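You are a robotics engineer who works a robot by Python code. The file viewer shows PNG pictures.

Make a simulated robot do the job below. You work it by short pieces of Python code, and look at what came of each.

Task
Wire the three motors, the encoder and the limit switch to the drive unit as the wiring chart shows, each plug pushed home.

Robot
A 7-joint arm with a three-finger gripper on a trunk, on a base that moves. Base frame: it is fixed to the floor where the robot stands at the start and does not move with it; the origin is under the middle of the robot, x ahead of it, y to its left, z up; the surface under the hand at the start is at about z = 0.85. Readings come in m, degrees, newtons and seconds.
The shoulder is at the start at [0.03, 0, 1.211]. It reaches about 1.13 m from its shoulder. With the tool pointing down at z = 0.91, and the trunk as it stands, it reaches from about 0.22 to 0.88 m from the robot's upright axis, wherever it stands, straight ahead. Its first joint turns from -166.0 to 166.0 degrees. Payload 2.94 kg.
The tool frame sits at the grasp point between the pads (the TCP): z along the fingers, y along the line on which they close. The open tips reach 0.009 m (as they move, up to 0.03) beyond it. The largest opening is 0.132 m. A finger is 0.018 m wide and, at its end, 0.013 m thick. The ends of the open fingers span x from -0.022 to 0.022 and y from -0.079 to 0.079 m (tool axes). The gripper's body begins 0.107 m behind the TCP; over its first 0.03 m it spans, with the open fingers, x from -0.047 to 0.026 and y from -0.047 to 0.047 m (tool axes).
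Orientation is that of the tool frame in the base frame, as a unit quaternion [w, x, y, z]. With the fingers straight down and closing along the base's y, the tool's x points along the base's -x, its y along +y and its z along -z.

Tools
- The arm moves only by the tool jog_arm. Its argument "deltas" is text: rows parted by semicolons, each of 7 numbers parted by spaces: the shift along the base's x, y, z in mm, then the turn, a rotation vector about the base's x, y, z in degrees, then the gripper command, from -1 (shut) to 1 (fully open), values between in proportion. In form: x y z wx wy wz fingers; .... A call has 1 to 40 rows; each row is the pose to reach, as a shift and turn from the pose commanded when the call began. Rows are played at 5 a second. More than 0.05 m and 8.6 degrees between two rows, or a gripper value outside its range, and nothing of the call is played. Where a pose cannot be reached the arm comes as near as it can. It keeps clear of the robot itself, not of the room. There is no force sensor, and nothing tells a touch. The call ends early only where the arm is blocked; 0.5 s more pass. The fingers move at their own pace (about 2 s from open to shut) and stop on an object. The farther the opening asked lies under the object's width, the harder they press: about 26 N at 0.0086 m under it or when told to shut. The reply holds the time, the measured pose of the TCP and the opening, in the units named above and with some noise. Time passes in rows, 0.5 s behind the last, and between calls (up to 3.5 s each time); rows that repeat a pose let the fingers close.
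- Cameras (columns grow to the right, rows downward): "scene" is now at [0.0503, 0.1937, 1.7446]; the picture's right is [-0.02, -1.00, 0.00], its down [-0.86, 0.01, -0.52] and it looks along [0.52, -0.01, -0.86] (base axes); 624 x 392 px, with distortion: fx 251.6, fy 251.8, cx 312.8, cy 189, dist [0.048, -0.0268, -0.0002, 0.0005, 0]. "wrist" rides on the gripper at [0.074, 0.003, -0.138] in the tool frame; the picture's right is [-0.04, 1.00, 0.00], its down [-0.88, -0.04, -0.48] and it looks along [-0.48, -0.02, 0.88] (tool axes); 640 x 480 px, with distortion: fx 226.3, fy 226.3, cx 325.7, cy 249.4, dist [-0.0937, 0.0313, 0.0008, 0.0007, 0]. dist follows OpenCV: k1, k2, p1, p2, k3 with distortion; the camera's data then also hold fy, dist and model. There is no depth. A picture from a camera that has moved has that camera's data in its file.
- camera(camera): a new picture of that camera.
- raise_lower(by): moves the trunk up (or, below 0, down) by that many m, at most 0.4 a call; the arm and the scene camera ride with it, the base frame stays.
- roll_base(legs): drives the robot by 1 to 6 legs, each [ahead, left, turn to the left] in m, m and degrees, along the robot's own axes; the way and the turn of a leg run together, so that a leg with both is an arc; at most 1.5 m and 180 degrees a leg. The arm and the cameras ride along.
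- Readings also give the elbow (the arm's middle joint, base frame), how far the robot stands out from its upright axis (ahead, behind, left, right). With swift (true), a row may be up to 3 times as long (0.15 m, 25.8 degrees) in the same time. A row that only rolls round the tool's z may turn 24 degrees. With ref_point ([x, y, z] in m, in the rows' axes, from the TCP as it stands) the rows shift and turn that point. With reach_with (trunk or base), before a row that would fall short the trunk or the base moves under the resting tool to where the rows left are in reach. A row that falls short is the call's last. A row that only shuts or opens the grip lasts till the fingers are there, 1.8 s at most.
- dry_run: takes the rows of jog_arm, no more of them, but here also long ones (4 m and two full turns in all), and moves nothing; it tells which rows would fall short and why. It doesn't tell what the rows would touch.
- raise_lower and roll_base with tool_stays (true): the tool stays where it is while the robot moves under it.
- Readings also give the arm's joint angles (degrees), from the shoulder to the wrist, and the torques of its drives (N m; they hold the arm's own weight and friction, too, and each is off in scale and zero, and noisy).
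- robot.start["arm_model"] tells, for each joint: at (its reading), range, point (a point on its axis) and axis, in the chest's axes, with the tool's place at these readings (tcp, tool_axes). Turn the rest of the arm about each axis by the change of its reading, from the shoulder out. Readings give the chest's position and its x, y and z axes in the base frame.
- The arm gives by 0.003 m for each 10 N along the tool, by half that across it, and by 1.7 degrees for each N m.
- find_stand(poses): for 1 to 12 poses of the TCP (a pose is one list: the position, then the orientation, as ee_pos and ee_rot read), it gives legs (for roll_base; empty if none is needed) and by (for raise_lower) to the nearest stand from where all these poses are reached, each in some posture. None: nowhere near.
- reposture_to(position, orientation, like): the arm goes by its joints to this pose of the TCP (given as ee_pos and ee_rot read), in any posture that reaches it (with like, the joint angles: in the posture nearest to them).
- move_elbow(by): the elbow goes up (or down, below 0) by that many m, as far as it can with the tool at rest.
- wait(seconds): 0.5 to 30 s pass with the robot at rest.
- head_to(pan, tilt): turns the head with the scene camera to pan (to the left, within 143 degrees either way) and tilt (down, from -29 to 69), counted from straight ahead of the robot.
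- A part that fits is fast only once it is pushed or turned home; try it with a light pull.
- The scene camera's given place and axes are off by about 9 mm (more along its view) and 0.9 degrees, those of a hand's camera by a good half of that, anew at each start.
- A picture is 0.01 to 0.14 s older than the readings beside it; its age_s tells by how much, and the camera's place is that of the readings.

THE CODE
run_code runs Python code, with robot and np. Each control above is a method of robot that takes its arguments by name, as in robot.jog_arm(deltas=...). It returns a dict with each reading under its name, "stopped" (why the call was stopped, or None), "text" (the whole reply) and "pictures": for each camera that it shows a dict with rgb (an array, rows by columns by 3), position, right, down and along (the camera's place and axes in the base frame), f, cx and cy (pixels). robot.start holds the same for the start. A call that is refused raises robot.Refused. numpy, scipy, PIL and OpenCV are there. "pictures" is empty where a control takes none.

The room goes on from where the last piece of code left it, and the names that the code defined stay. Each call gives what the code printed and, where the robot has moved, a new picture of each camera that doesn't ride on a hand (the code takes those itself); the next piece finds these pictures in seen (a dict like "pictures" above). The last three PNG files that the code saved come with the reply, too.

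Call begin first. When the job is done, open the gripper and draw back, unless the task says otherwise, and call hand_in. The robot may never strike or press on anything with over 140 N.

Request:
begin()

```text
The code runs in /workdir/runs/start0.
time_s: 0.0
ee_pos: [0.4488, 0.29, 1.2075]
ee_rot: [-0.001, 0.0, 1.0, -0.001]
gripper_width: 0.132
joint angles: [-34.6, 3.0, 15.0, 99.9, 0.0, 61.9, 34.6]
joint torques: [0.92, -27.2, -19.9, -12.35, 0.22, -0.13, 0.08]
elbow: [0.1305, 0.0699, 1.6335]
trunk travel left (down, up): [-0.275, 0.265]
robot x, y, heading: [-0.0017, -0.0018, 0.0]
stands out: [0.513, 0.27, 0.379, 0.27]
chest position: [0.0047, 0.0026, 1.2097]
chest axes: [[1.0, 0.0, -0.0032], [0.0, 1.0, -0.0028], [0.0032, 0.0028, 1.0]]
head pan, tilt: [-0.9, 58.8]
at 0 s; pictures: scene
```

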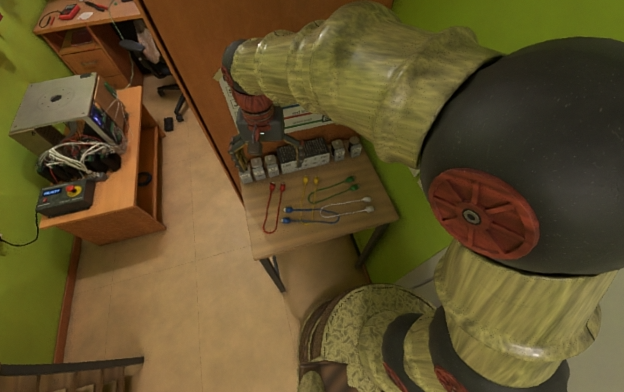

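```python
from PIL import Image
import cv2, json
print({k:v for k,v in robot.start.items() if k not in ('pictures',)})
def save(p,name,scale=1,crop=None):
    im=Image.fromarray(p['rgb'] if isinstance(p,dict) else p)
    if crop: im=im.crop(crop)
    if scale!=1: im=im.resize((int(im.width*scale),int(im.height*scale)),Image.LANCZOS)
    im.save(name)
r=robot.camera(camera='wrist'); print(r['text'])
w=r['pictures']['wrist']; print({k:v for k,v in w.items() if k!='rgb'})
save(w,'w.png',2)
s=robot.start['pictures']['scene']
save(s,'s.png',5,(200,50,420,280))
```

```text
{'stopped': None, 'text': 'time_s: 0.0\nee_pos: [0.4488, 0.29, 1.2075]\nee_rot: [-0.001, 0.0, 1.0, -0.001]\ngripper_width: 0.132\njoint angles: [-34.6, 3.0, 15.0, 99.9, 0.0, 61.9, 34.6]\njoint torques: [0.92, -27.2, -19.9, -12.35, 0.22, -0.13, 0.08]\nelbow: [0.1305, 0.0699, 1.6335]\ntrunk travel left (down, up): [-0.275, 0.265]\nrobot x, y, heading: [-0.0017, -0.0018, 0.0]\nstands out: [0.513, 0.27, 0.379, 0.27]\nchest position: [0.0047, 0.0026, 1.2097]\nchest axes: [[1.0, 0.0, -0.0032], [0.0, 1.0, -0.0028], [0.0032, 0.0028, 1.0]]\nhead pan, tilt: [-0.9, 58.8]', 'time_s': 0.0, 'ee_pos': [0.4488, 0.29, 1.2075], 'ee_rot': [-0.001, 0.0, 1.0, -0.001], 'gripper_width': 0.132, 'joint angles': [-34.6, 3.0, 15.0, 99.9, 0.0, 61.9, 34.6], 'joint torques': [0.92, -27.2, -19.9, -12.35, 0.22, -0.13, 0.08], 'elbow': [0.1305, 0.0699, 1.6335], 'trunk travel left (down, up)': [-0.275, 0.265], 'robot x, y, heading': [-0.0017, -0.0018, 0.0], 'stands out': [0.513, 0.27, 0.379, 0.27], 'chest position': [0.0047, 0.0026, 1.2097], 'chest axes': [[1.0, 0.0, -0.0032], [0.0, 1.0, -0.0028], [0.0032, 0.0028, 1.0]], 'head pan, tilt': [-0.9, 58.8], 'arm_model': {'at': [-34.59, 2.97, 15.0, 99.94, 0.01, 61.92, 34.59], 'range': [[-164.0, 164.0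], [-84.0, 118.0], [-26.0, 95.0], [2.0, 147.0], [-164.0, 164.0], [-115.0, 115.0], [-172.0, 172.0]], 'point': [[0.0267, -0.0029, -0.1768], [0.0261, -0.0034, 0.0012], [0.0349, 0.0025, 0.2245], [0.1236, 0.0636, 0.4248], [0.2358, 0.141, 0.4003], [0.4404, 0.2822, 0.2699], [0.4408, 0.2825, 0.1999]], 'axis': [[0.0032, 0.0028, -1.0], [-0.5677, 0.8232, 0.0005], [-0.5677, 0.8232, 0.0005], [-0.5677, 0.8232, 0.0005], [0.7289, 0.503, -0.4644], [-0.5677, 0.8233, 0.0007], [0.0054, 0.0046, -1.0]], 'slides': [False, False, False, False, False, False, False], 'tcp': [0.4419, 0.2834, 0.0019], 'tool_axes': [[-1.0, 0.0, -0.0054], [0.0, 1.0, 0.0046], [0.0054, 0.0046, -1.0]]}}
taken
{'position': array([0.3742, 0.2922, 1.3448]), 'right': array([ 4.300e-02,  9.991e-01, -7.000e-04]), 'down': array([ 0.8794, -0.0376,  0.4747]), 'along': array([ 0.4742, -0.021 , -0.8802]), 'f': 226.3, 'cx': 325.7, 'cy': 249.4, 'fy': 226.3, 'dist': array([-0.0937,  0.0313,  0.0008,  0.0007,  0.    ]), 'model': 'radial', 'age_s': 0.018}
at 0 s; pictures: w.png, s.png
```

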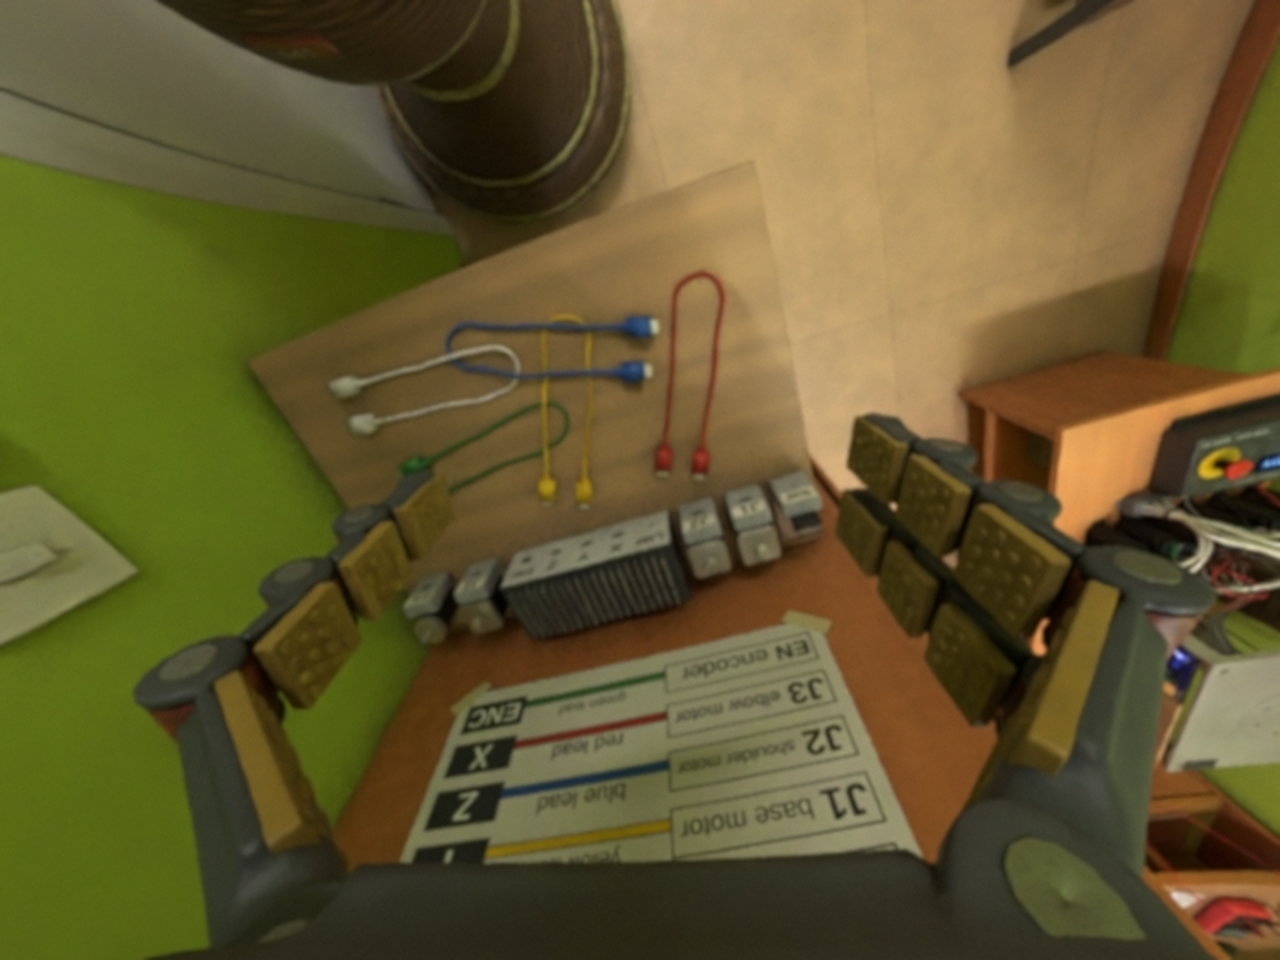

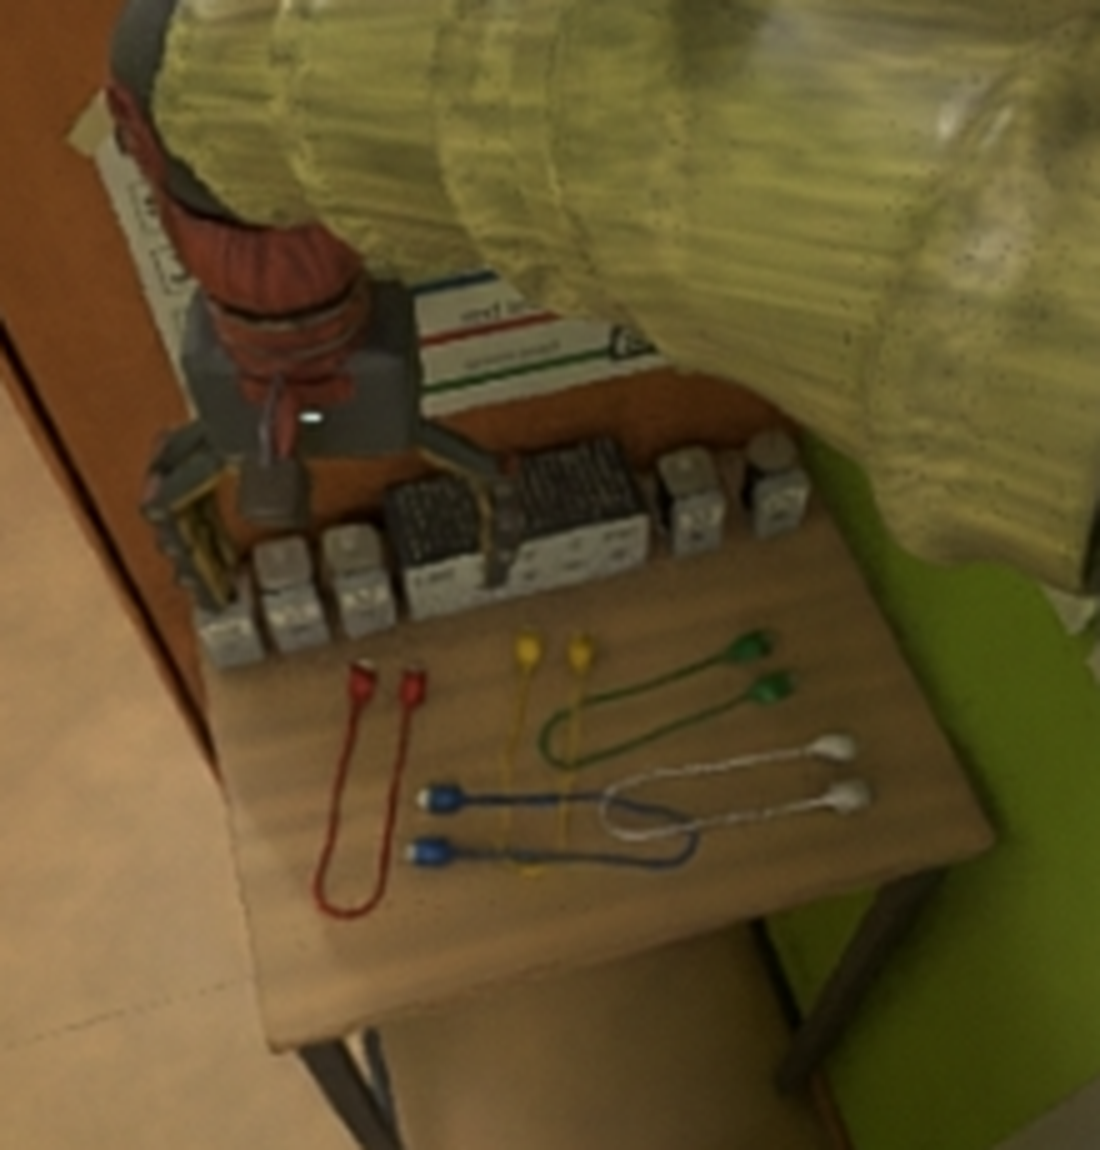

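```python
from scipy.spatial.transform import Rotation as Rot
np.set_printoptions(precision=4,suppress=True,linewidth=150)
def KD(p): return np.array([[p['f'],0,p['cx']],[0,p.get('fy',p['f']),p['cy']],[0,0,1.]]), np.array(p['dist'],float)
def Rcam(p):
    M=np.array([p['right'],p['down'],p['along']],float).T
    U,_,Vt=np.linalg.svd(M); return U@Vt
def ray(p,u,v):
    K,D=KD(p)
    n=cv2.undistortPointsIter(np.array([[[u,v]]],float),K,D,None,None,(3,50,1e-9))[0,0]
    d=Rcam(p)@np.array([n[0],n[1],1.]); return np.array(p['position'],float), d/np.linalg.norm(d)
def onz(p,u,v,z):
    o,d=ray(p,u,v); return o+d*(z-o[2])/d[2]
def proj(p,X):
    K,D=KD(p); X=np.atleast_2d(np.array(X,float))
    Xc=(X-np.array(p['position']))@Rcam(p)
    return cv2.projectPoints(Xc,np.zeros(3),np.zeros(3),K,D)[0][:,0]
def tri(obs):
    A=np.zeros((3,3));b=np.zeros(3)
    for p,u,v in obs:
        o,d=ray(p,u,v); M=np.eye(3)-np.outer(d,d); A+=M;b+=M@o
    X=np.linalg.solve(A,b)
    return X,[proj(p,X)[0]-[u,v] for p,u,v in obs]
for n,(uw,vw),(us,vs) in [('corner nl',(752,160),(272,1047)),('corner nr',(249,362),(993,838)),('red1',(701,462),(362,682)),('red2',(663,460),(413,688)),('white',(344,387),(846,797)),('blue',(640,327),(430,851)),('drive top l',(669,511),(408,612)),('drive r',(514,553),(647,560))]:
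    print(n,tri([(w,uw/2,vw/2),(s,200+us/5,50+vs/5)]), onz(w,uw/2,vw/2,.85), onz(s,200+us/5,50+vs/5,.85))
print({k:v for k,v in s.items() if k!='rgb'})
```

```text
corner nl (array([0.2952, 0.3858, 0.8727]), [array([ 1.474 , -0.2139]), array([ 0.7576, -0.0232])]) [0.2917 0.3876 0.85  ] [0.3016 0.3934 0.85  ]
corner nr (array([ 0.4398, -0.1345,  0.8846]), [array([ 0.1318, -0.2588]), array([ 0.07 , -0.148])]) [ 0.4453 -0.1671  0.85  ] [ 0.4548 -0.1473  0.85  ]
red1 (array([0.5621, 0.3366, 0.9187]), [array([ 0.927 , -0.4373]), array([ 0.5066, -0.212 ])]) [0.5935 0.3416 0.85  ] [0.6037 0.3506 0.85  ]
red2 (array([0.5596, 0.2978, 0.9143]), [array([ 0.907 , -0.7173]), array([ 0.5005, -0.3657])]) [0.589  0.2964 0.85  ] [0.5973 0.3078 0.85  ]
white (array([ 0.4685, -0.0268,  0.8999]), [array([ 0.3762, -0.7346]), array([ 0.2023, -0.4049])]) [ 0.4807 -0.0642  0.85  ] [ 0.4914 -0.0388  0.85  ]
blue (array([0.4299, 0.2809, 0.8969]), [array([ 1.1435, -0.5795]), array([ 0.6099, -0.2656])]) [0.4368 0.2772 0.85  ] [0.4498 0.288  0.85  ]
drive top l (array([0.59  , 0.2993, 0.9704]), [array([-0.0677,  0.0803]), array([-0.0358,  0.0401])]) [0.6592 0.3018 0.85  ] [0.6741 0.3156 0.85  ]
drive r (array([0.6831, 0.1124, 0.9027]), [array([-0.2466,  1.3888]), array([-0.1355,  0.8043])]) [0.7154 0.0925 0.85  ] [0.7272 0.1065 0.85  ]
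{'position': array([0.0503, 0.1937, 1.7446]), 'right': array([-0.0163, -0.9999,  0.0029]), 'down': array([-0.8567,  0.0125, -0.5157]), 'along': array([ 0.5156, -0.0109, -0.8568]), 'f': 251.6, 'cx': 312.8, 'cy': 189.0, 'fy': 251.8, 'dist': array([ 0.048 , -0.0268, -0.0002,  0.0005,  0.    ]), 'model': 'radial', 'age_s': 0.024}
at 0 s; pictures: none, as the robot has not moved
```

```python
def q2R(q): return Rot.from_quat([q[1],q[2],q[3],q[0]])
def R2q(R):
    q=R.as_quat(); return [q[3],q[0],q[1],q[2]]
RD=Rot.from_matrix(np.array([[-1,0,0],[0,1,0],[0,0,-1.]]))
def ori(yaw,pitch=0,roll=0):
    # pitch>0: fingers lean to point forward (along yaw direction)
    return Rot.from_euler('z',yaw,degrees=True)*Rot.from_euler('y',-pitch,degrees=True)*Rot.from_euler('x',roll,degrees=True)*RD
class S: pass
S.p=np.array(robot.start['ee_pos']); S.R=q2R(robot.start['ee_rot']); S.g=1.0; S.last=robot.start
def rows_for(way,step=0.04,astep=7.5):
    rows=[];p0,R0,g0=S.p,S.R,S.g
    for wp in way:
        p,R,g=wp[:3]; st=wp[3] if len(wp)>3 else step
        p=np.array(p,float)
        dr=(R*R0.inv()).as_rotvec()
        n=max(1,int(np.ceil(max(np.linalg.norm(p-p0)/st,np.degrees(np.linalg.norm(dr))/astep)-1e-6)))
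        for i in range(1,n+1):
            rows.append((p0+(p-p0)*i/n,Rot.from_rotvec(dr*i/n)*R0,g))
        p0,R0,g0=p,R,g
    return rows
def fmt(rows):
    return '; '.join(' '.join('%.3f'%v for v in [*((p-S.p)*1000),*np.degrees((R*S.R.inv()).as_rotvec()),g]) for p,R,g in rows)
def play(way,step=0.04,astep=7.5,verbose=True):
    rows=rows_for(way,step,astep)
    while rows:
        ch,rows=rows[:40],rows[40:]
        r=robot.jog_arm(deltas=fmt(ch)); S.last=r
        S.p,S.R,S.g=ch[-1]
        if r['stopped']:
            print('STOPPED',r['text']); S.p=np.array(r['ee_pos']); S.R=q2R(r['ee_rot']); return r
    if verbose:
        print('t',r['time_s'],'pos',r['ee_pos'],'err mm',np.round((np.array(r['ee_pos'])-S.p)*1000,1),'rot err',np.round(np.degrees((q2R(r['ee_rot'])*S.R.inv()).as_rotvec()),2),'w',r['gripper_width'])
    return r
def go(p=None,R=None,g=None,step=0.04,astep=7.5,verbose=True):
    return play([(S.p if p is None else p,S.R if R is None else R,S.g if g is None else g)],step,astep,verbose)
PICS=[]
def wpic():
    r=robot.camera(camera='wrist'); p=r['pictures']['wrist']; p['ee_pos']=np.array(r.get('ee_pos',S.last['ee_pos'])); p['ee_rot']=np.array(r.get('ee_rot',S.last['ee_rot'])); p['cmd']=(S.p.copy(),S.R,S.g); p['id']=len(PICS); PICS.append(p); return p
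def up(p): return np.ascontiguousarray(p['rgb'][::-1,::-1])
print(list(r.keys()))
print(robot.dry_run(deltas=fmt(rows_for([([0.5,0.13,1.25],ori(15.6,35),1)])))['text'])
r=go([0.5,0.13,1.25],ori(15.6,35)); print(r['text']); print(r['pictures'].keys())
w1=wpic(); save(up(w1),'w.png',2)
```

```text
['stopped', 'text', 'taken', 'pictures']
every row is in reach
t 2.4 pos [0.4986, 0.1286, 1.2509] err mm [-1.4 -1.4  0.9] rot err [ 0.1   0.01 -0.26] w 0.132
time_s: 2.4
ee_pos: [0.4986, 0.1286, 1.2509]
ee_rot: [0.298, -0.127, 0.945, 0.041]
gripper_width: 0.132
joint angles: [-14.9, -21.7, 19.8, 122.1, 1.1, 24.7, -1.2]
joint torques: [0.84, -14.03, -16.1, -13.08, 0.19, -1.14, 0.19]
elbow: [-0.0161, -0.0098, 1.6443]
joints allow a turn about the tool's z of: [170.0, -170.0]
trunk travel left (down, up): [-0.275, 0.265]
robot x, y, heading: [-0.0017, -0.0018, 0.0]
stands out: [0.531, 0.27, 0.273, 0.27]
chest position: [0.0014, 0.0025, 1.209]
chest axes: [[1.0, 0.0, -0.0018], [0.0, 1.0, -0.0013], [0.0018, 0.0013, 1.0]]
head pan, tilt: [-0.9, 58.8]
dict_keys([])
at 2 s; pictures: scene, w.png
```

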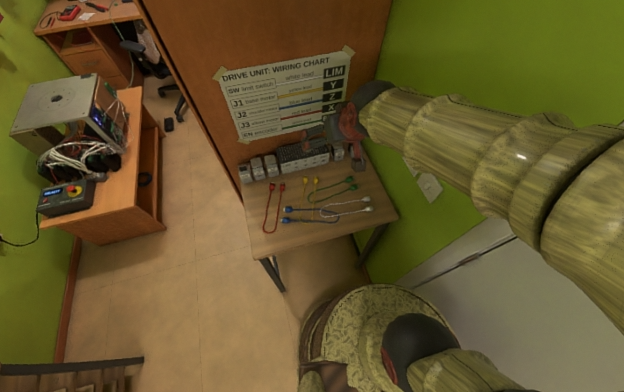

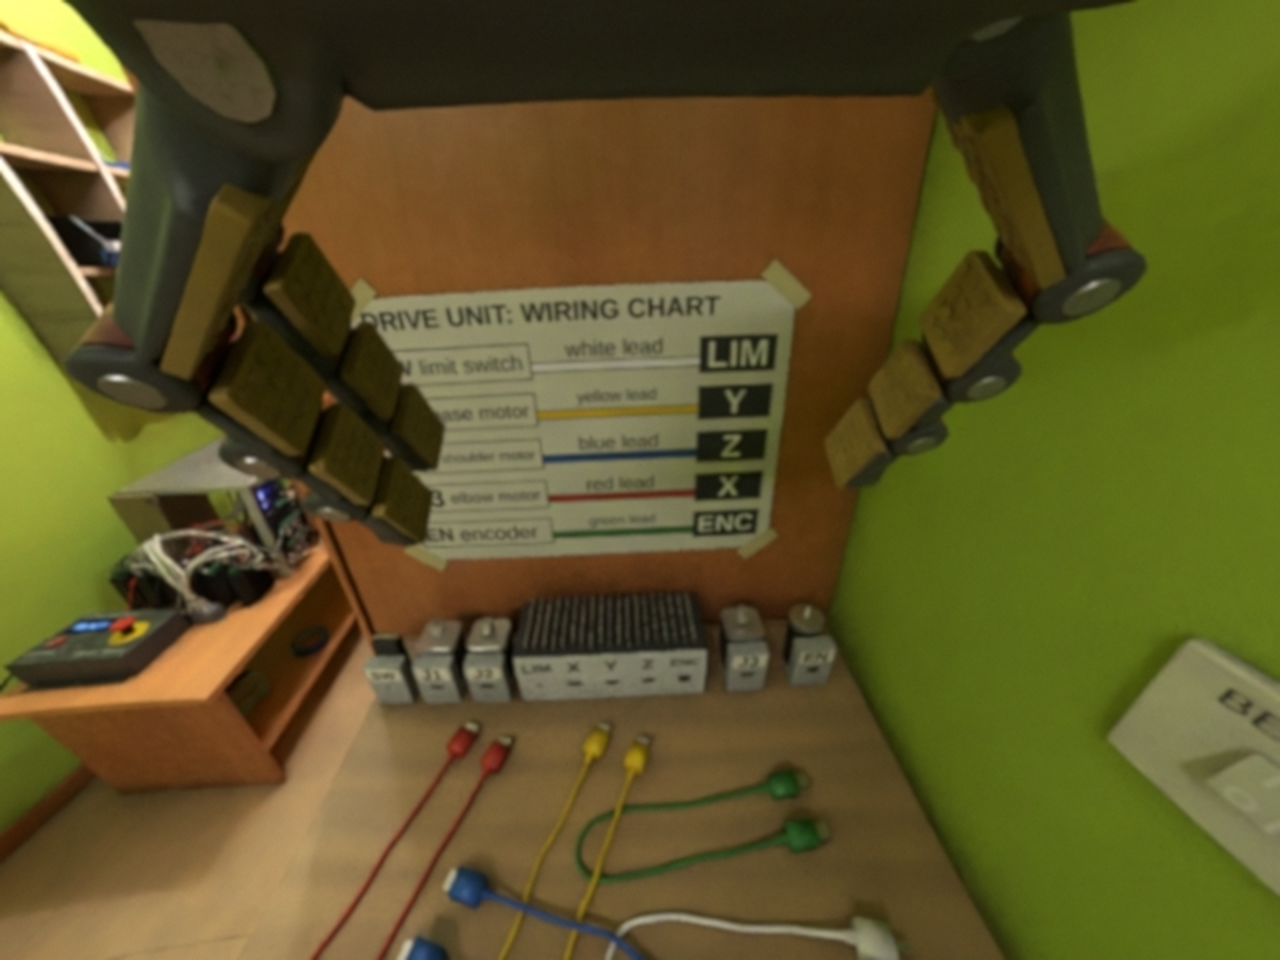

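```python
def U(p,u,v,sc=2): # coordinates in the upright, scaled picture -> raw px
    return (p,639-((u+.5)/sc-.5),479-((v+.5)/sc-.5))
def Rw(p,u,v,sc=2): return (p,(u+.5)/sc-.5,(v+.5)/sc-.5)
for n,a,b in [('red1',(701,462),(463,741)),('red2',(663,460),(497,757)),('blue2',(633,373),(466,887)),('yel1',(584,490),(597,743)),('yel2',(547,489),(637,757)),('drive bl',(668,511),(521,701)),('drive br',(514,553),(704,693)),('drive tl',(675,544),(513,657)),('drive tr',(501,586),(708,648)),('chart br',(455,712),(765,543))]:
    print(n,tri([Rw(w,*a),U(w1,*b)]))
```

```text
red1 (array([0.5914, 0.3413, 0.8478]), [array([ 0.0478, -0.9292]), array([-0.4782,  1.0951])])
red2 (array([0.5842, 0.2961, 0.8512]), [array([ 0.0487, -1.4089]), array([-0.6686,  1.7393])])
blue2 (array([0.4779, 0.2673, 0.8601]), [array([-0.0001, -1.8204]), array([-1.2008,  2.9706])])
yel1 (array([0.6191, 0.1988, 0.855 ]), [array([ 0.0459, -0.9309]), array([-0.3338,  1.1668])])
yel2 (array([0.6133, 0.1546, 0.8579]), [array([ 0.0518, -1.313 ]), array([-0.4082,  1.7193])])
drive bl (array([0.653 , 0.3002, 0.8495]), [array([ 0.0525, -1.9471]), array([-0.735 ,  2.2017])])
drive br (array([0.7052, 0.0955, 0.8548]), [array([ 0.1301, -1.9356]), array([-0.398 ,  2.3251])])
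drive tl (array([0.6644, 0.3062, 0.9088]), [array([ 0.0673, -1.65  ]), array([-0.589 ,  1.7244])])
drive tr (array([0.7105, 0.096 , 0.9206]), [array([ 0.1266, -1.0102]), array([-0.2273,  1.1283])])
chart br (array([0.8176, 0.0421, 1.0034]), [array([ 0.7336, -5.69  ]), array([-0.4509,  5.326 ])])
at 2 s; pictures: none, as the robot has not moved
```

```python
PSI=14.5
def RW(): return Rot.from_euler('z',PSI,degrees=True)
def P(n,t,z): return RW().apply([n,t,z])
def Wc(x): return RW().inv().apply(x)
def O(yaw=0,pitch=0,roll=0): return ori(PSI+yaw,pitch,roll)
print(Wc(S.p))
go(P(0.63,0.02,0.97),O(0,35)); robot.wait(seconds=0.5)
w2=wpic(); save(up(w2),'w.png',2)
save(up(w2),'w_c.png',4,(130,130,510,330))
```

```text
[0.5166 0.0007 1.25  ]
t 5.2 pos [0.6051, 0.1779, 0.9711] err mm [0.2 0.8 1.1] rot err [-0.07 -0.12  0.3 ] w 0.132
at 6 s; pictures: scene, w.png, w_c.png
```

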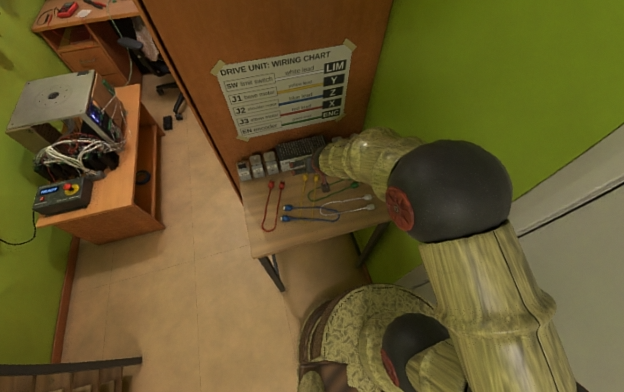

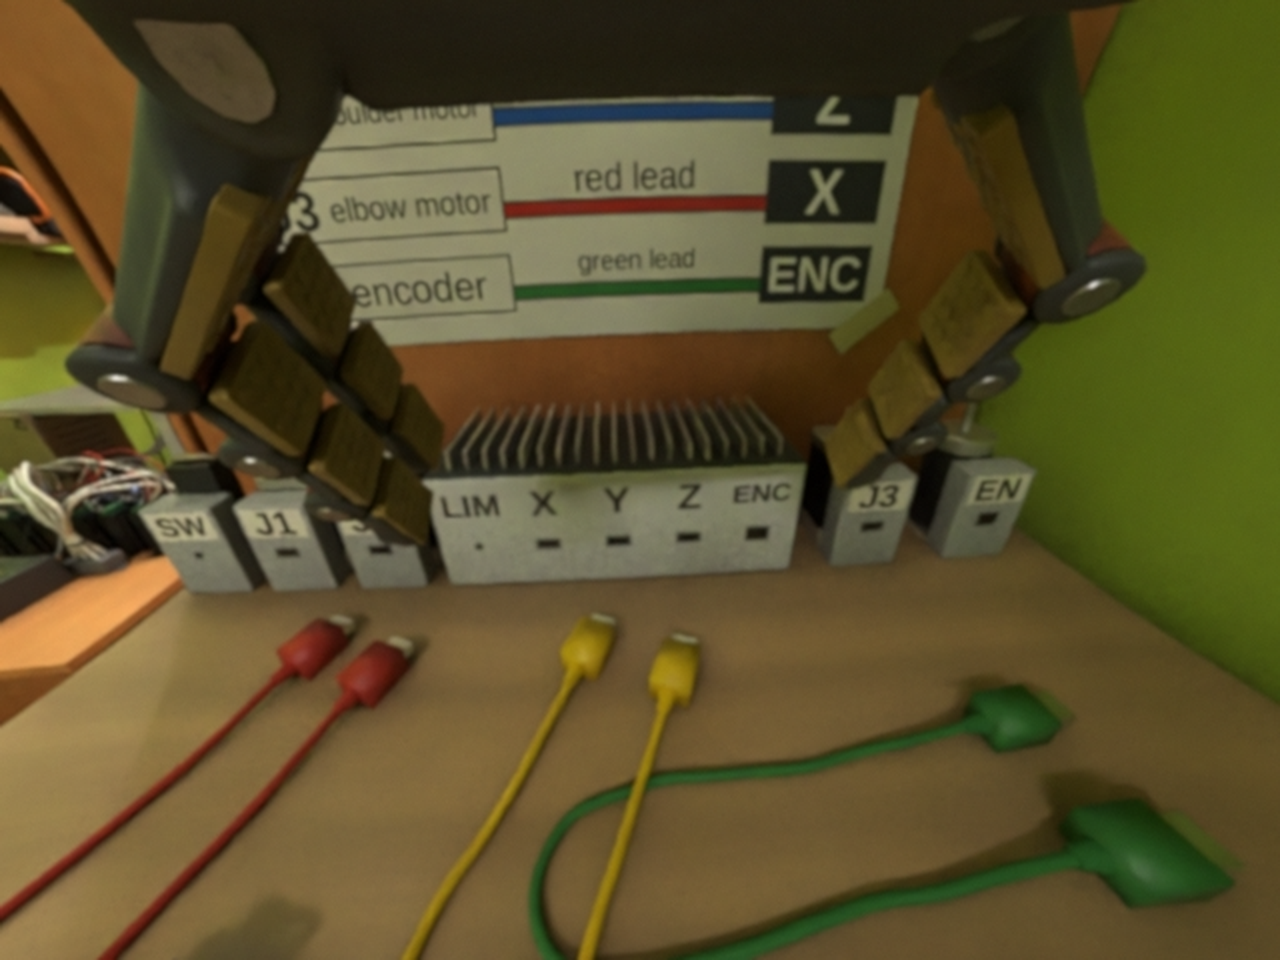

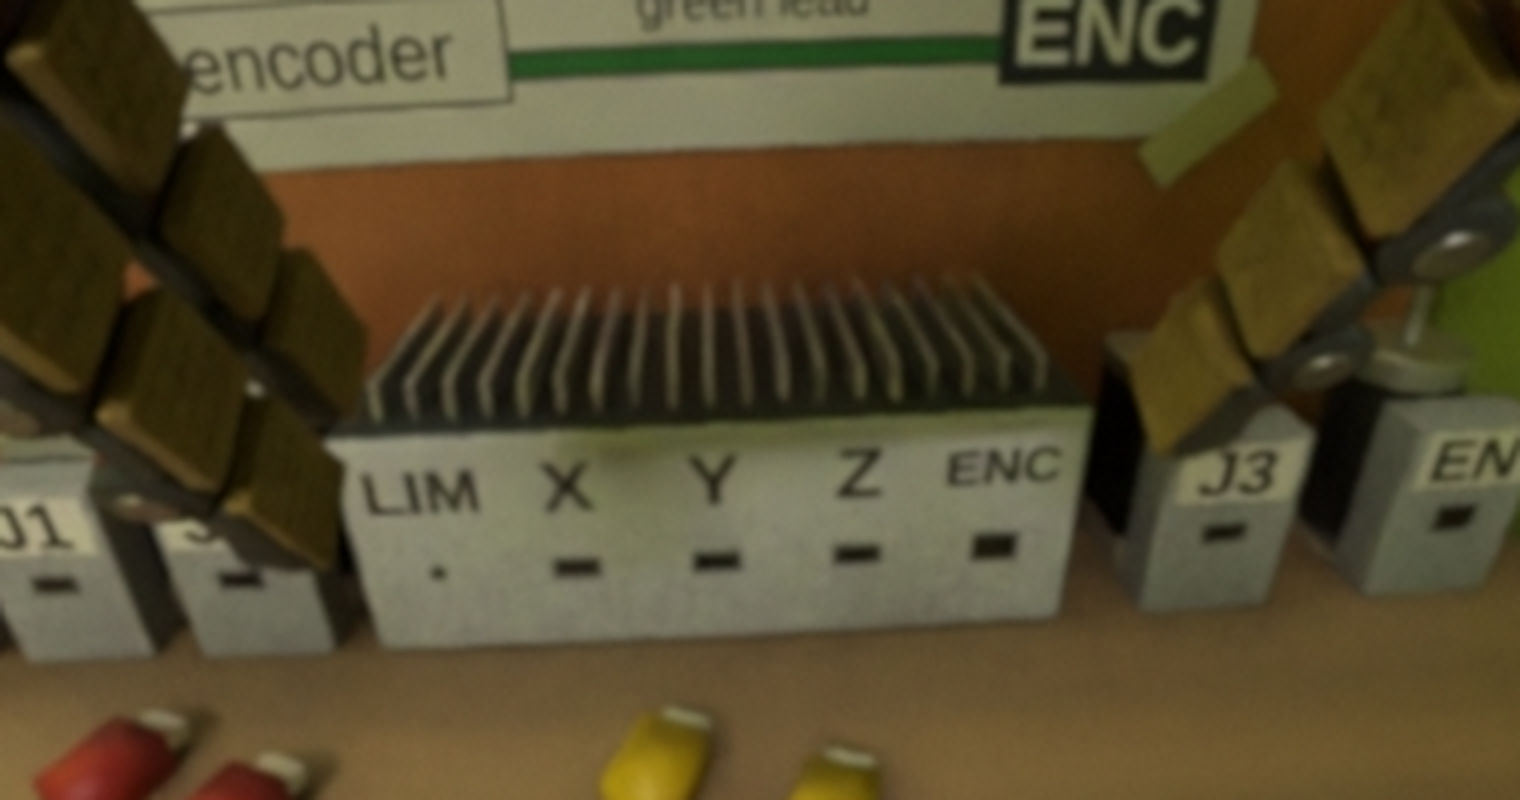

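```python
print(S.last['text'])
for i in range(6):
    r=robot.wait(seconds=0.5); p=robot.camera(camera='wrist'); q=p['pictures']['wrist']
    print(r['time_s'],r['ee_pos'],r['ee_rot'],r['joint angles'],q['position'],q['along'],q['right'],np.abs(q['rgb'].astype(float)-w2['rgb']).mean())
print(p['text'],p['taken'])
import os,time; print(os.listdir('.'))
```

```text
time_s: 5.2
ee_pos: [0.6051, 0.1779, 0.9711]
ee_rot: [0.299, -0.123, 0.945, 0.038]
gripper_width: 0.132
joint angles: [-17.9, -14.2, 72.0, 84.2, -32.7, 3.3, 35.2]
joint torques: [-0.03, -26.62, -24.21, -10.43, -0.01, -1.0, 0.2]
elbow: [0.1783, 0.0476, 1.4915]
joints allow a turn about the tool's z of: [160.0, -340.0]
trunk travel left (down, up): [-0.275, 0.265]
robot x, y, heading: [-0.0017, -0.0018, 0.0]
stands out: [0.637, 0.27, 0.274, 0.27]
chest position: [0.0042, 0.0021, 1.1919]
chest axes: [[1.0, 0.0, -0.0036], [0.0, 1.0, -0.0019], [0.0036, 0.0019, 1.0]]
head pan, tilt: [-0.9, 58.8]
6.2 [0.6051, 0.1779, 0.9713] [0.299, -0.123, 0.945, 0.038] [-17.9, -14.2, 72.1, 84.1, -32.7, 3.3, 35.2] [0.4675 0.1458 1.0419] [ 0.8697  0.2091 -0.4472] [-0.2222  0.9747  0.0238] 5.189811197916667
6.7 [0.6051, 0.1779, 0.9713] [0.299, -0.123, 0.945, 0.038] [-17.9, -14.2, 72.1, 84.1, -32.7, 3.3, 35.2] [0.4675 0.1458 1.0419] [ 0.8697  0.2091 -0.4472] [-0.2222  0.9747  0.0238] 1.18376953125
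7.2 [0.6051, 0.1779, 0.9713] [0.299, -0.123, 0.945, 0.038] [-17.9, -14.2, 72.1, 84.1, -32.7, 3.3, 35.2] [0.4675 0.1458 1.0419] [ 0.8697  0.2091 -0.4472] [-0.2221  0.9747  0.0238] 3.966611328125
7.8 [0.6051, 0.1779, 0.9713] [0.299, -0.123, 0.945, 0.038] [-17.9, -14.2, 72.1, 84.1, -32.7, 3.3, 35.2] [0.4675 0.1458 1.0419] [ 0.8697  0.2091 -0.4472] [-0.2221  0.9747  0.0238] 2.5324967447916666
8.3 [0.6051, 0.1779, 0.9713] [0.299, -0.123, 0.945, 0.038] [-17.9, -14.2, 72.1, 84.1, -32.7, 3.3, 35.2] [0.4674 0.1458 1.0419] [ 0.8697  0.2091 -0.4472] [-0.2222  0.9747  0.0238] 7.364535590277778
8.8 [0.6051, 0.1779, 0.9713] [0.299, -0.123, 0.945, 0.038] [-17.9, -14.2, 72.1, 84.1, -32.7, 3.3, 35.2] [0.4674 0.1458 1.0419] [ 0.8697  0.2091 -0.4472] [-0.2222  0.9747  0.0238] 12.728246527777777
taken 
['now.json', '.link', '.new', '.mark', 's.png', 'w.png', '.shown', 'printed.txt', 'w_c.png', 'pics']
at 9 s; pictures: scene
```

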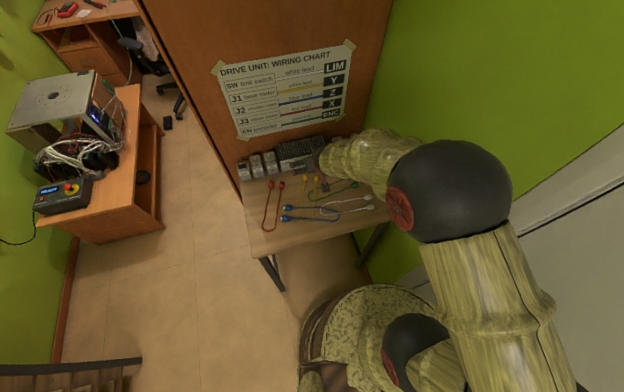

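```python
def wpic(n=3):
    r0=robot.wait(seconds=0.5); S.last=r0
    ims=[]
    for i in range(n):
        p=robot.camera(camera='wrist')['pictures']['wrist']; ims.append(p['rgb'].astype(np.float32))
    p=dict(p); p['f32']=np.mean(ims,0); p['rgb']=np.clip(p['f32']+.5,0,255).astype(np.uint8)
    p['ee_pos']=np.array(r0['ee_pos']); p['ee_rot']=np.array(r0['ee_rot']); p['q']=np.array(r0['joint angles']); p['w']=r0['gripper_width']
    p['cmd']=(S.p.copy(),S.R,S.g); p['id']=len(PICS); p['t']=r0['time_s']; PICS.append(p); return p
views=[(0.63,0.02,0.97,0,20,0),(0.63,0.02,0.97,0,0,0),(0.63,0.12,0.97,0,0,0),(0.63,0.21,0.97,0,0,0),(0.62,0.21,0.97,0,25,0),(0.60,0.16,0.98,-30,15,0),(0.56,0.1,1.03,0,10,15),(0.56,0.02,1.03,0,10,-15),(0.60,-0.05,0.98,30,15,0),(0.62,-0.1,0.97,0,25,0),(0.63,-0.1,0.97,0,0,0),(0.5,0.0,1.0,0,0,0)]
CAL=[]
for v in views:
    way=[(P(*v[:3]),O(*v[3:]),1)]
    t=robot.dry_run(deltas=fmt(rows_for(way)))['text']
    if 'every row' not in t: print(v,t); continue
    r=play(way); print(r['joint angles'],Wc(r['elbow']))
    if r['stopped']: break
    CAL.append(wpic())
def sheet(ps,name,cols=3,sc=1):
    ims=[up(p) for p in ps]
    while len(ims)%cols: ims.append(np.zeros_like(ims[0]))
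    save(np.vstack([np.hstack(ims[i:i+cols]) for i in range(0,len(ims),cols)]),name,sc)
sheet(CAL[:6],'a.png'); sheet(CAL[6:],'b.png')
```

```text
t 10.5 pos [0.6042, 0.1757, 0.9712] err mm [-0.7 -1.4  1.2] rot err [ 0.18 -0.06 -0.24] w 0.132
[-17.3, 9.3, 41.2, 94.9, -3.0, 14.4, 5.7] [0.2638 0.0045 1.5435]
t 12.8 pos [0.606, 0.1762, 0.9708] err mm [ 1.1 -0.9  0.8] rot err [ 0.24 -0.08  0.09] w 0.132
[-16.9, 20.8, 33.2, 83.5, 0.4, 42.1, 2.0] [0.3151 0.0054 1.5207]
t 15.0 pos [0.5777, 0.2737, 0.9716] err mm [-2.2 -0.2  1.6] rot err [ 0.24 -0.08  0.09] w 0.132
[-26.3, 22.2, 32.4, 81.8, 0.3, 43.1, 11.5] [0.3111 0.052  1.517 ]
t 16.6 pos [0.5575, 0.3616, 0.9734] err mm [0.1 0.5 3.4] rot err [ 0.13 -0.1   0.09] w 0.132
[-34.4, 25.6, 30.7, 77.8, 0.1, 45.4, 19.7] [0.3158 0.0958 1.5024]
t 18.8 pos [0.5462, 0.3573, 0.9733] err mm [-1.5 -1.2  3.3] rot err [ 0.22  0.23 -0.21] w 0.132
[-38.9, 7.7, 48.0, 87.7, -36.8, 16.6, 58.3] [0.2462 0.0919 1.5276]
t 20.9 pos [0.5414, 0.3047, 0.9815] err mm [ 0.6 -0.4  1.5] rot err [ 0.33  0.1  -0.12] w 0.132
[-35.9, 9.9, 43.6, 86.0, -21.7, 32.5, 69.2] [0.2549 0.0831 1.5326]
t 22.9 pos [0.517, 0.2378, 1.0327] err mm [-0.1  0.8  2.7] rot err [ 0.04 -0.19 -0.01] w 0.132
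[-19.0, -1.5, 44.2, 95.7, 26.8, 32.9, -18.4] [0.2046 0.0036 1.5728]
t 24.6 pos [0.5367, 0.1588, 1.0298] err mm [-0.5 -0.8 -0.2] rot err [ 0.23  0.03 -0.01] w 0.132
[-25.6, 0.8, 41.9, 96.1, -27.7, 37.3, 34.0] [0.2103 0.028  1.5725]
t 27.2 pos [0.5935, 0.1004, 0.9802] err mm [ 0.1 -1.4  0.2] rot err [0.17 0.04 0.11] w 0.132
[-5.5, 8.5, 40.7, 93.8, 22.0, 26.6, -57.9] [ 0.2567 -0.0439  1.5473]
t 29.2 pos [0.627, 0.0577, 0.9704] err mm [ 1.7 -0.7  0.4] rot err [ 0.41  0.26 -0.05] w 0.132
[-3.1, 6.4, 44.7, 96.4, 33.3, 9.3, -43.0] [ 0.2507 -0.0539  1.5427]
t 31.0 pos [0.6371, 0.058, 0.9704] err mm [ 2.1 -2.9  0.4] rot err [-0.13  0.1  -0.02] w 0.132
[-5.4, 28.1, 20.3, 90.5, 0.1, 40.8, -9.2] [ 0.3267 -0.0545  1.5276]
t 33.0 pos [0.4858, 0.1239, 1.0012] err mm [ 1.7 -1.3  1.2] rot err [-0.08 -0.24  0.09] w 0.132
[-15.1, 9.8, 25.4, 110.9, -0.1, 33.6, 0.6] [ 0.2304 -0.005   1.5918]
at 33 s; pictures: scene, a.png, b.png
```

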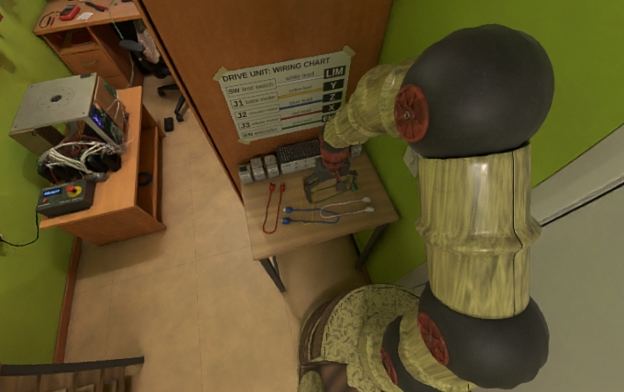

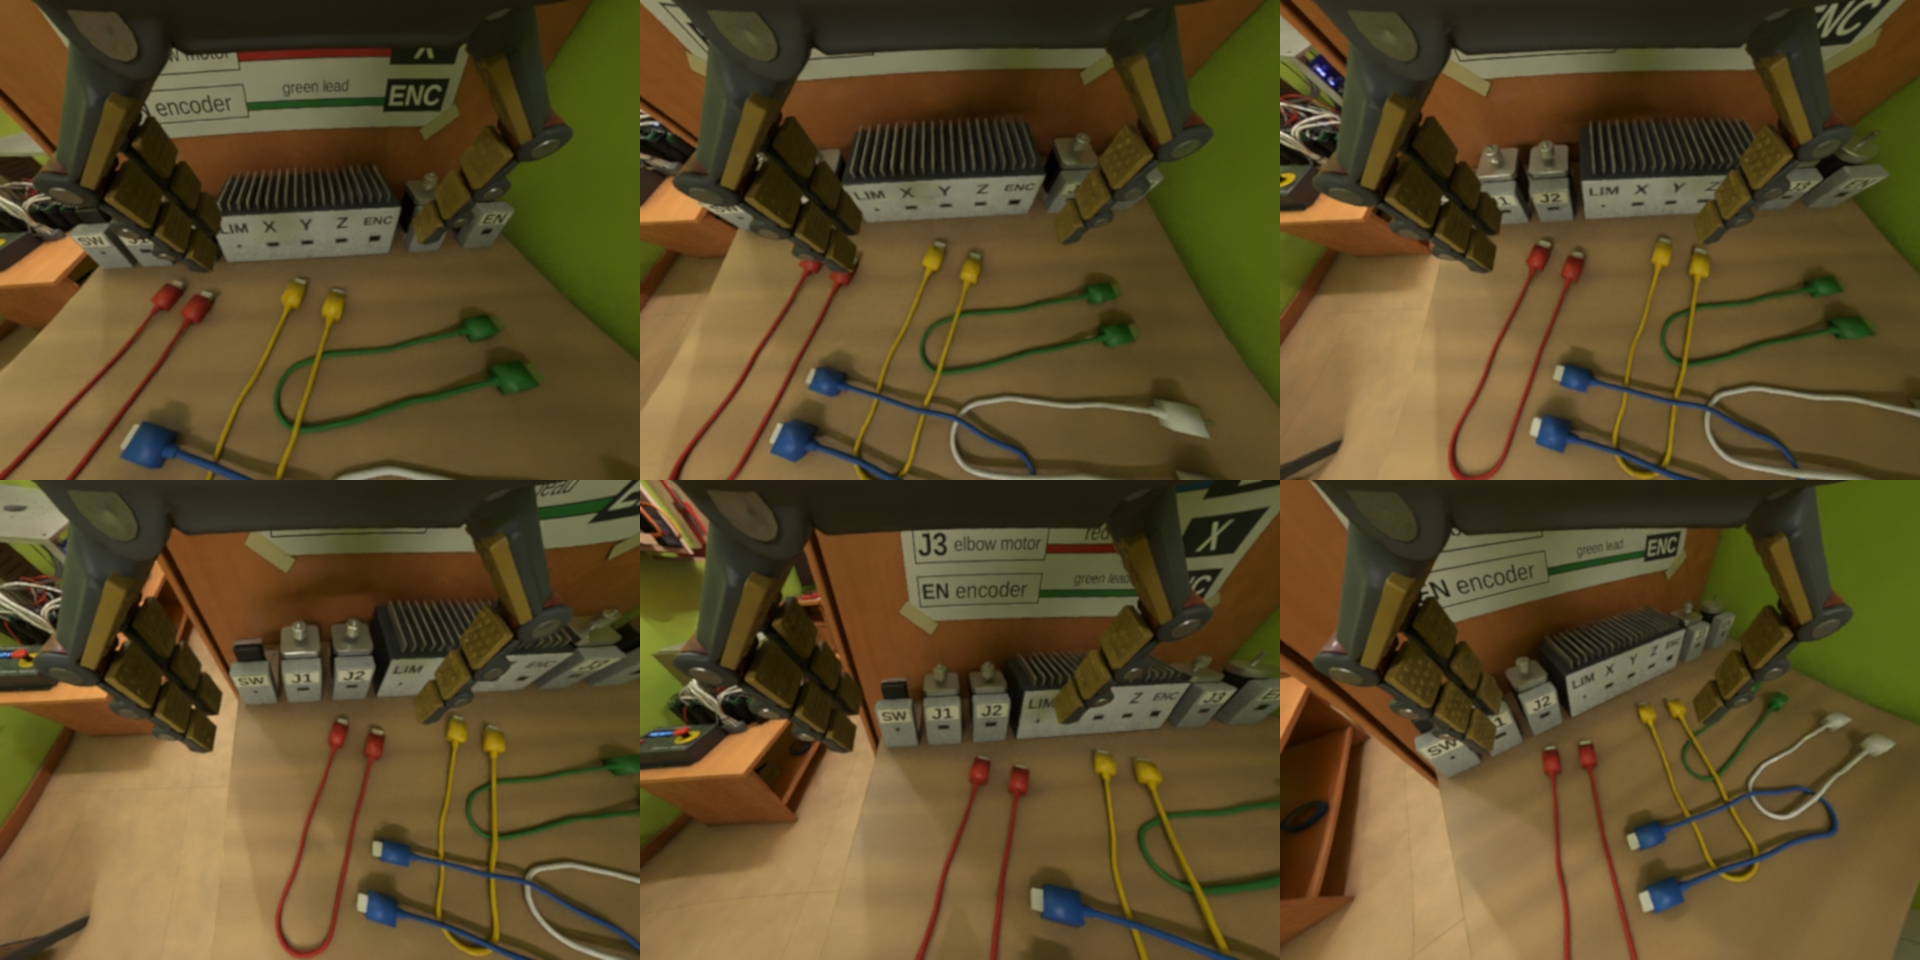

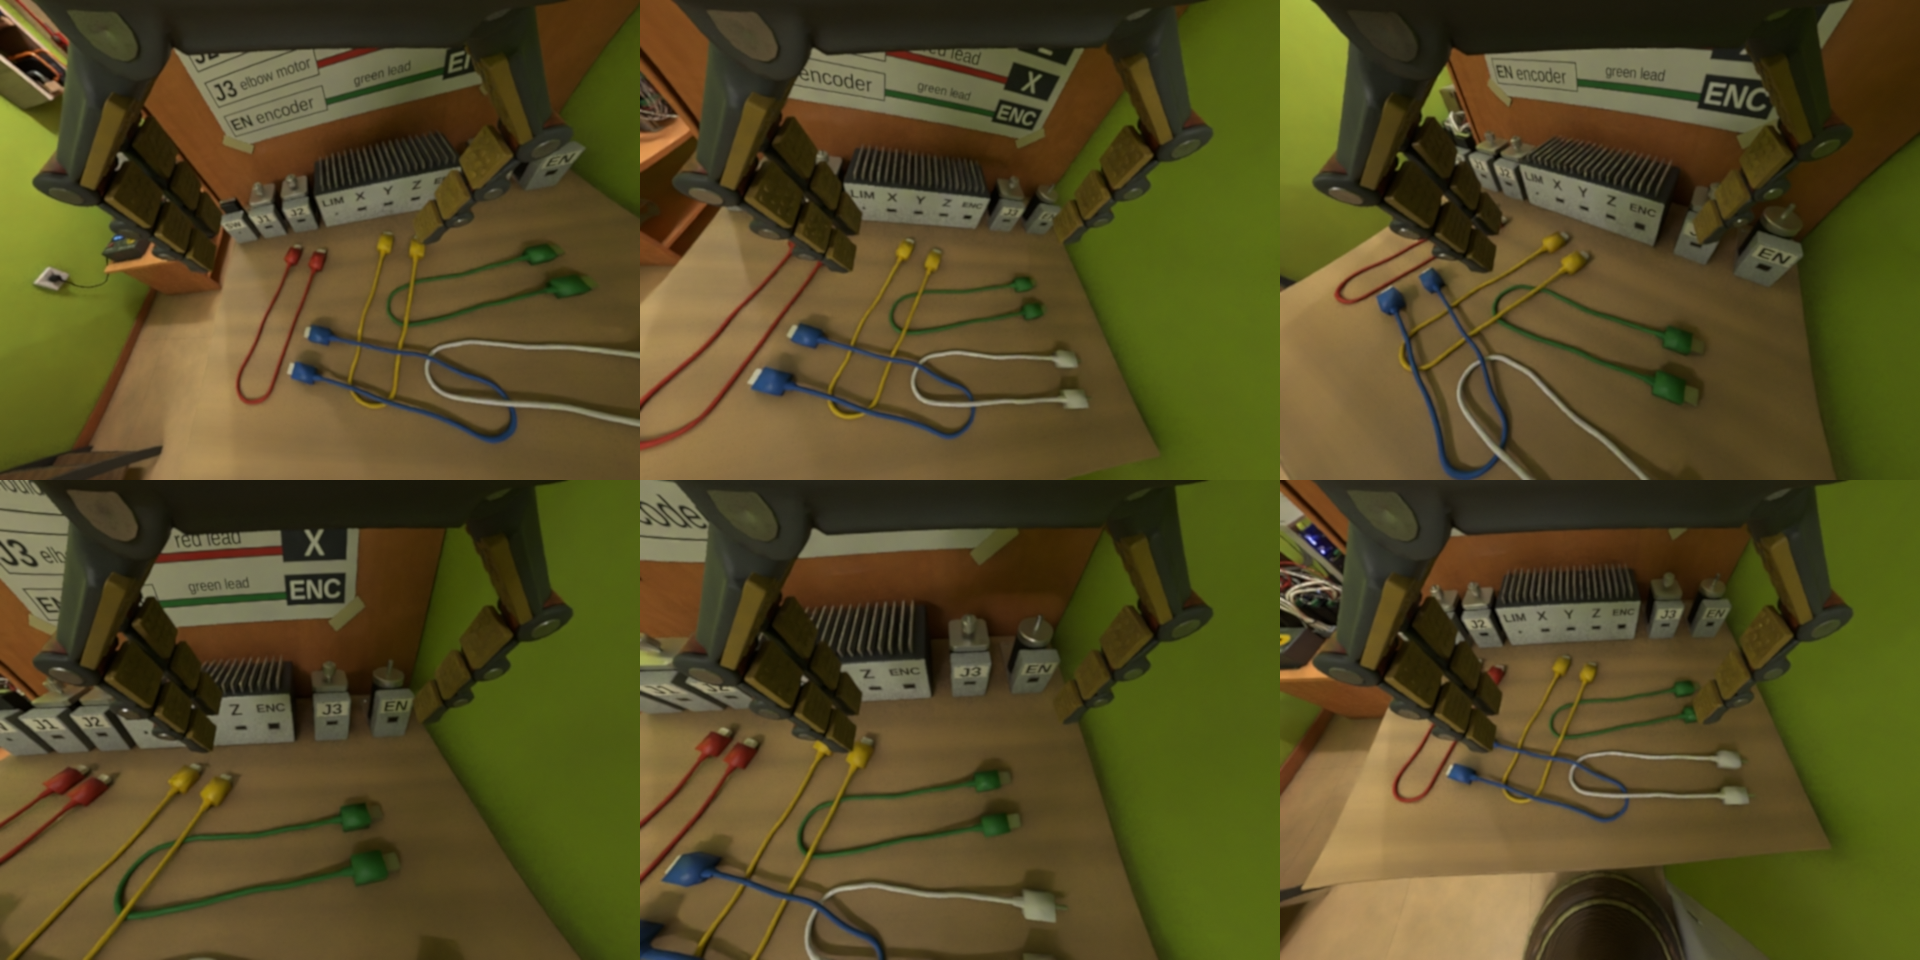

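```python
# nominal mount from start
def toolpose_nom(p):
    return p['ee_pos'],q2R(p['ee_rot'])
Ms=[];ts=[]
for p in CAL:
    tp,tR=toolpose_nom(p); Ms.append((tR.inv()*Rot.from_matrix(Rcam(p))).as_quat()); ts.append(tR.inv().apply(p['position']-tp))
Mn=Rot.from_quat(Ms).mean(); tn=np.mean(ts,0); print(Mn.as_matrix(),tn,np.std(ts,0))
def toolpose(p):
    tR=Rot.from_matrix(Rcam(p))*Mn.inv()
    return (p['ee_pos'] if 'ee_pos' in p else p['position']-tR.apply(tn)),tR
HE=np.zeros(6)
def cam(p,he=None,dx=None):
    he=HE if he is None else he
    tp,tR=toolpose(p)
    if dx is not None: tp=tp+dx[:3]; tR=Rot.from_rotvec(dx[3:])*tR
    M=(tR*Mn*Rot.from_rotvec(he[3:])).as_matrix()
    q=dict(p); q.update(position=tp+tR.apply(tn+he[:3]),right=M[:,0],down=M[:,1],along=M[:,2]); return q
def rect(c,o,ex,ey,W,H,res,img=None):
    uu,vv=np.meshgrid(np.arange(W),np.arange(H))
    X=o+res*(uu.reshape(-1,1)*ex+vv.reshape(-1,1)*ey)
    m=fproj(c,X).reshape(H,W,2).astype(np.float32)
    return cv2.remap(c['f32'] if img is None and 'f32' in c else (c['rgb'].astype(np.float32) if img is None else img),m[...,0],m[...,1],cv2.INTER_CUBIC)
def fproj(c,X):
    Xc=(np.atleast_2d(X)-c['position'])@Rcam(c); return cproj(Xc,c)
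def cproj(Xc,c=None):
    c=c or w
    z=np.maximum(Xc[:,2],1e-4); x=Xc[:,0]/z;y=Xc[:,1]/z; k1,k2,p1,p2,k3=c['dist']; r2=x*x+y*y; d=1+k1*r2+k2*r2*r2+k3*r2**3
    return np.stack([c['f']*(x*d+2*p1*x*y+p2*(r2+2*x*x))+c['cx'],c['fy']*(y*d+p1*(r2+2*y*y)+2*p2*x*y)+c['cy']],1)
def onn(c,u,v,n):
    o,d=ray(c,u,v); N=P(1,0,0); return o+d*(n-o@N)/(d@N)
names=['SW','J1','J2','LIM','X','Y','Z','ENC','J3','EN']
px=[(198,555),(287,552),(380,550),(479,546),(548,544),(618,541),(688,537),(757,533),(872,526),(987,519)]
SK={k:Wc(onn(*U(w2,*a),0.707)) for k,a in zip(names,px)}
for k in SK: print(k,SK[k])
ims=[rect(cam(p),P(0.707,0.32,0.93),P(0,-1,0),P(0,0,-1),1500,230,0.0004) for p in CAL]
save(np.clip(np.vstack(ims[:6])*1.3,0,255).astype(np.uint8),'a.png'); save(np.clip(np.vstack(ims[6:])*1.3,0,255).astype(np.uint8),'b.png')
```

```text
[[-0.0432 -0.8784 -0.4759]
 [ 0.9991 -0.0376 -0.0213]
 [ 0.0008 -0.4764  0.8792]] [ 0.0755  0.0032 -0.1377] [0.001  0.0007 0.001 ]
SW [0.707  0.2898 0.8764]
J1 [0.707  0.2311 0.8773]
J2 [0.707  0.1714 0.8775]
LIM [0.707  0.1101 0.8788]
X [0.707  0.0687 0.8788]
Y [0.707  0.0271 0.8793]
Z [ 0.707  -0.0146  0.8802]
ENC [ 0.707  -0.0562  0.8809]
J3 [ 0.707  -0.1283  0.8819]
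EN [ 0.707  -0.2051  0.8824]
at 33 s; pictures: a.png, b.png
```

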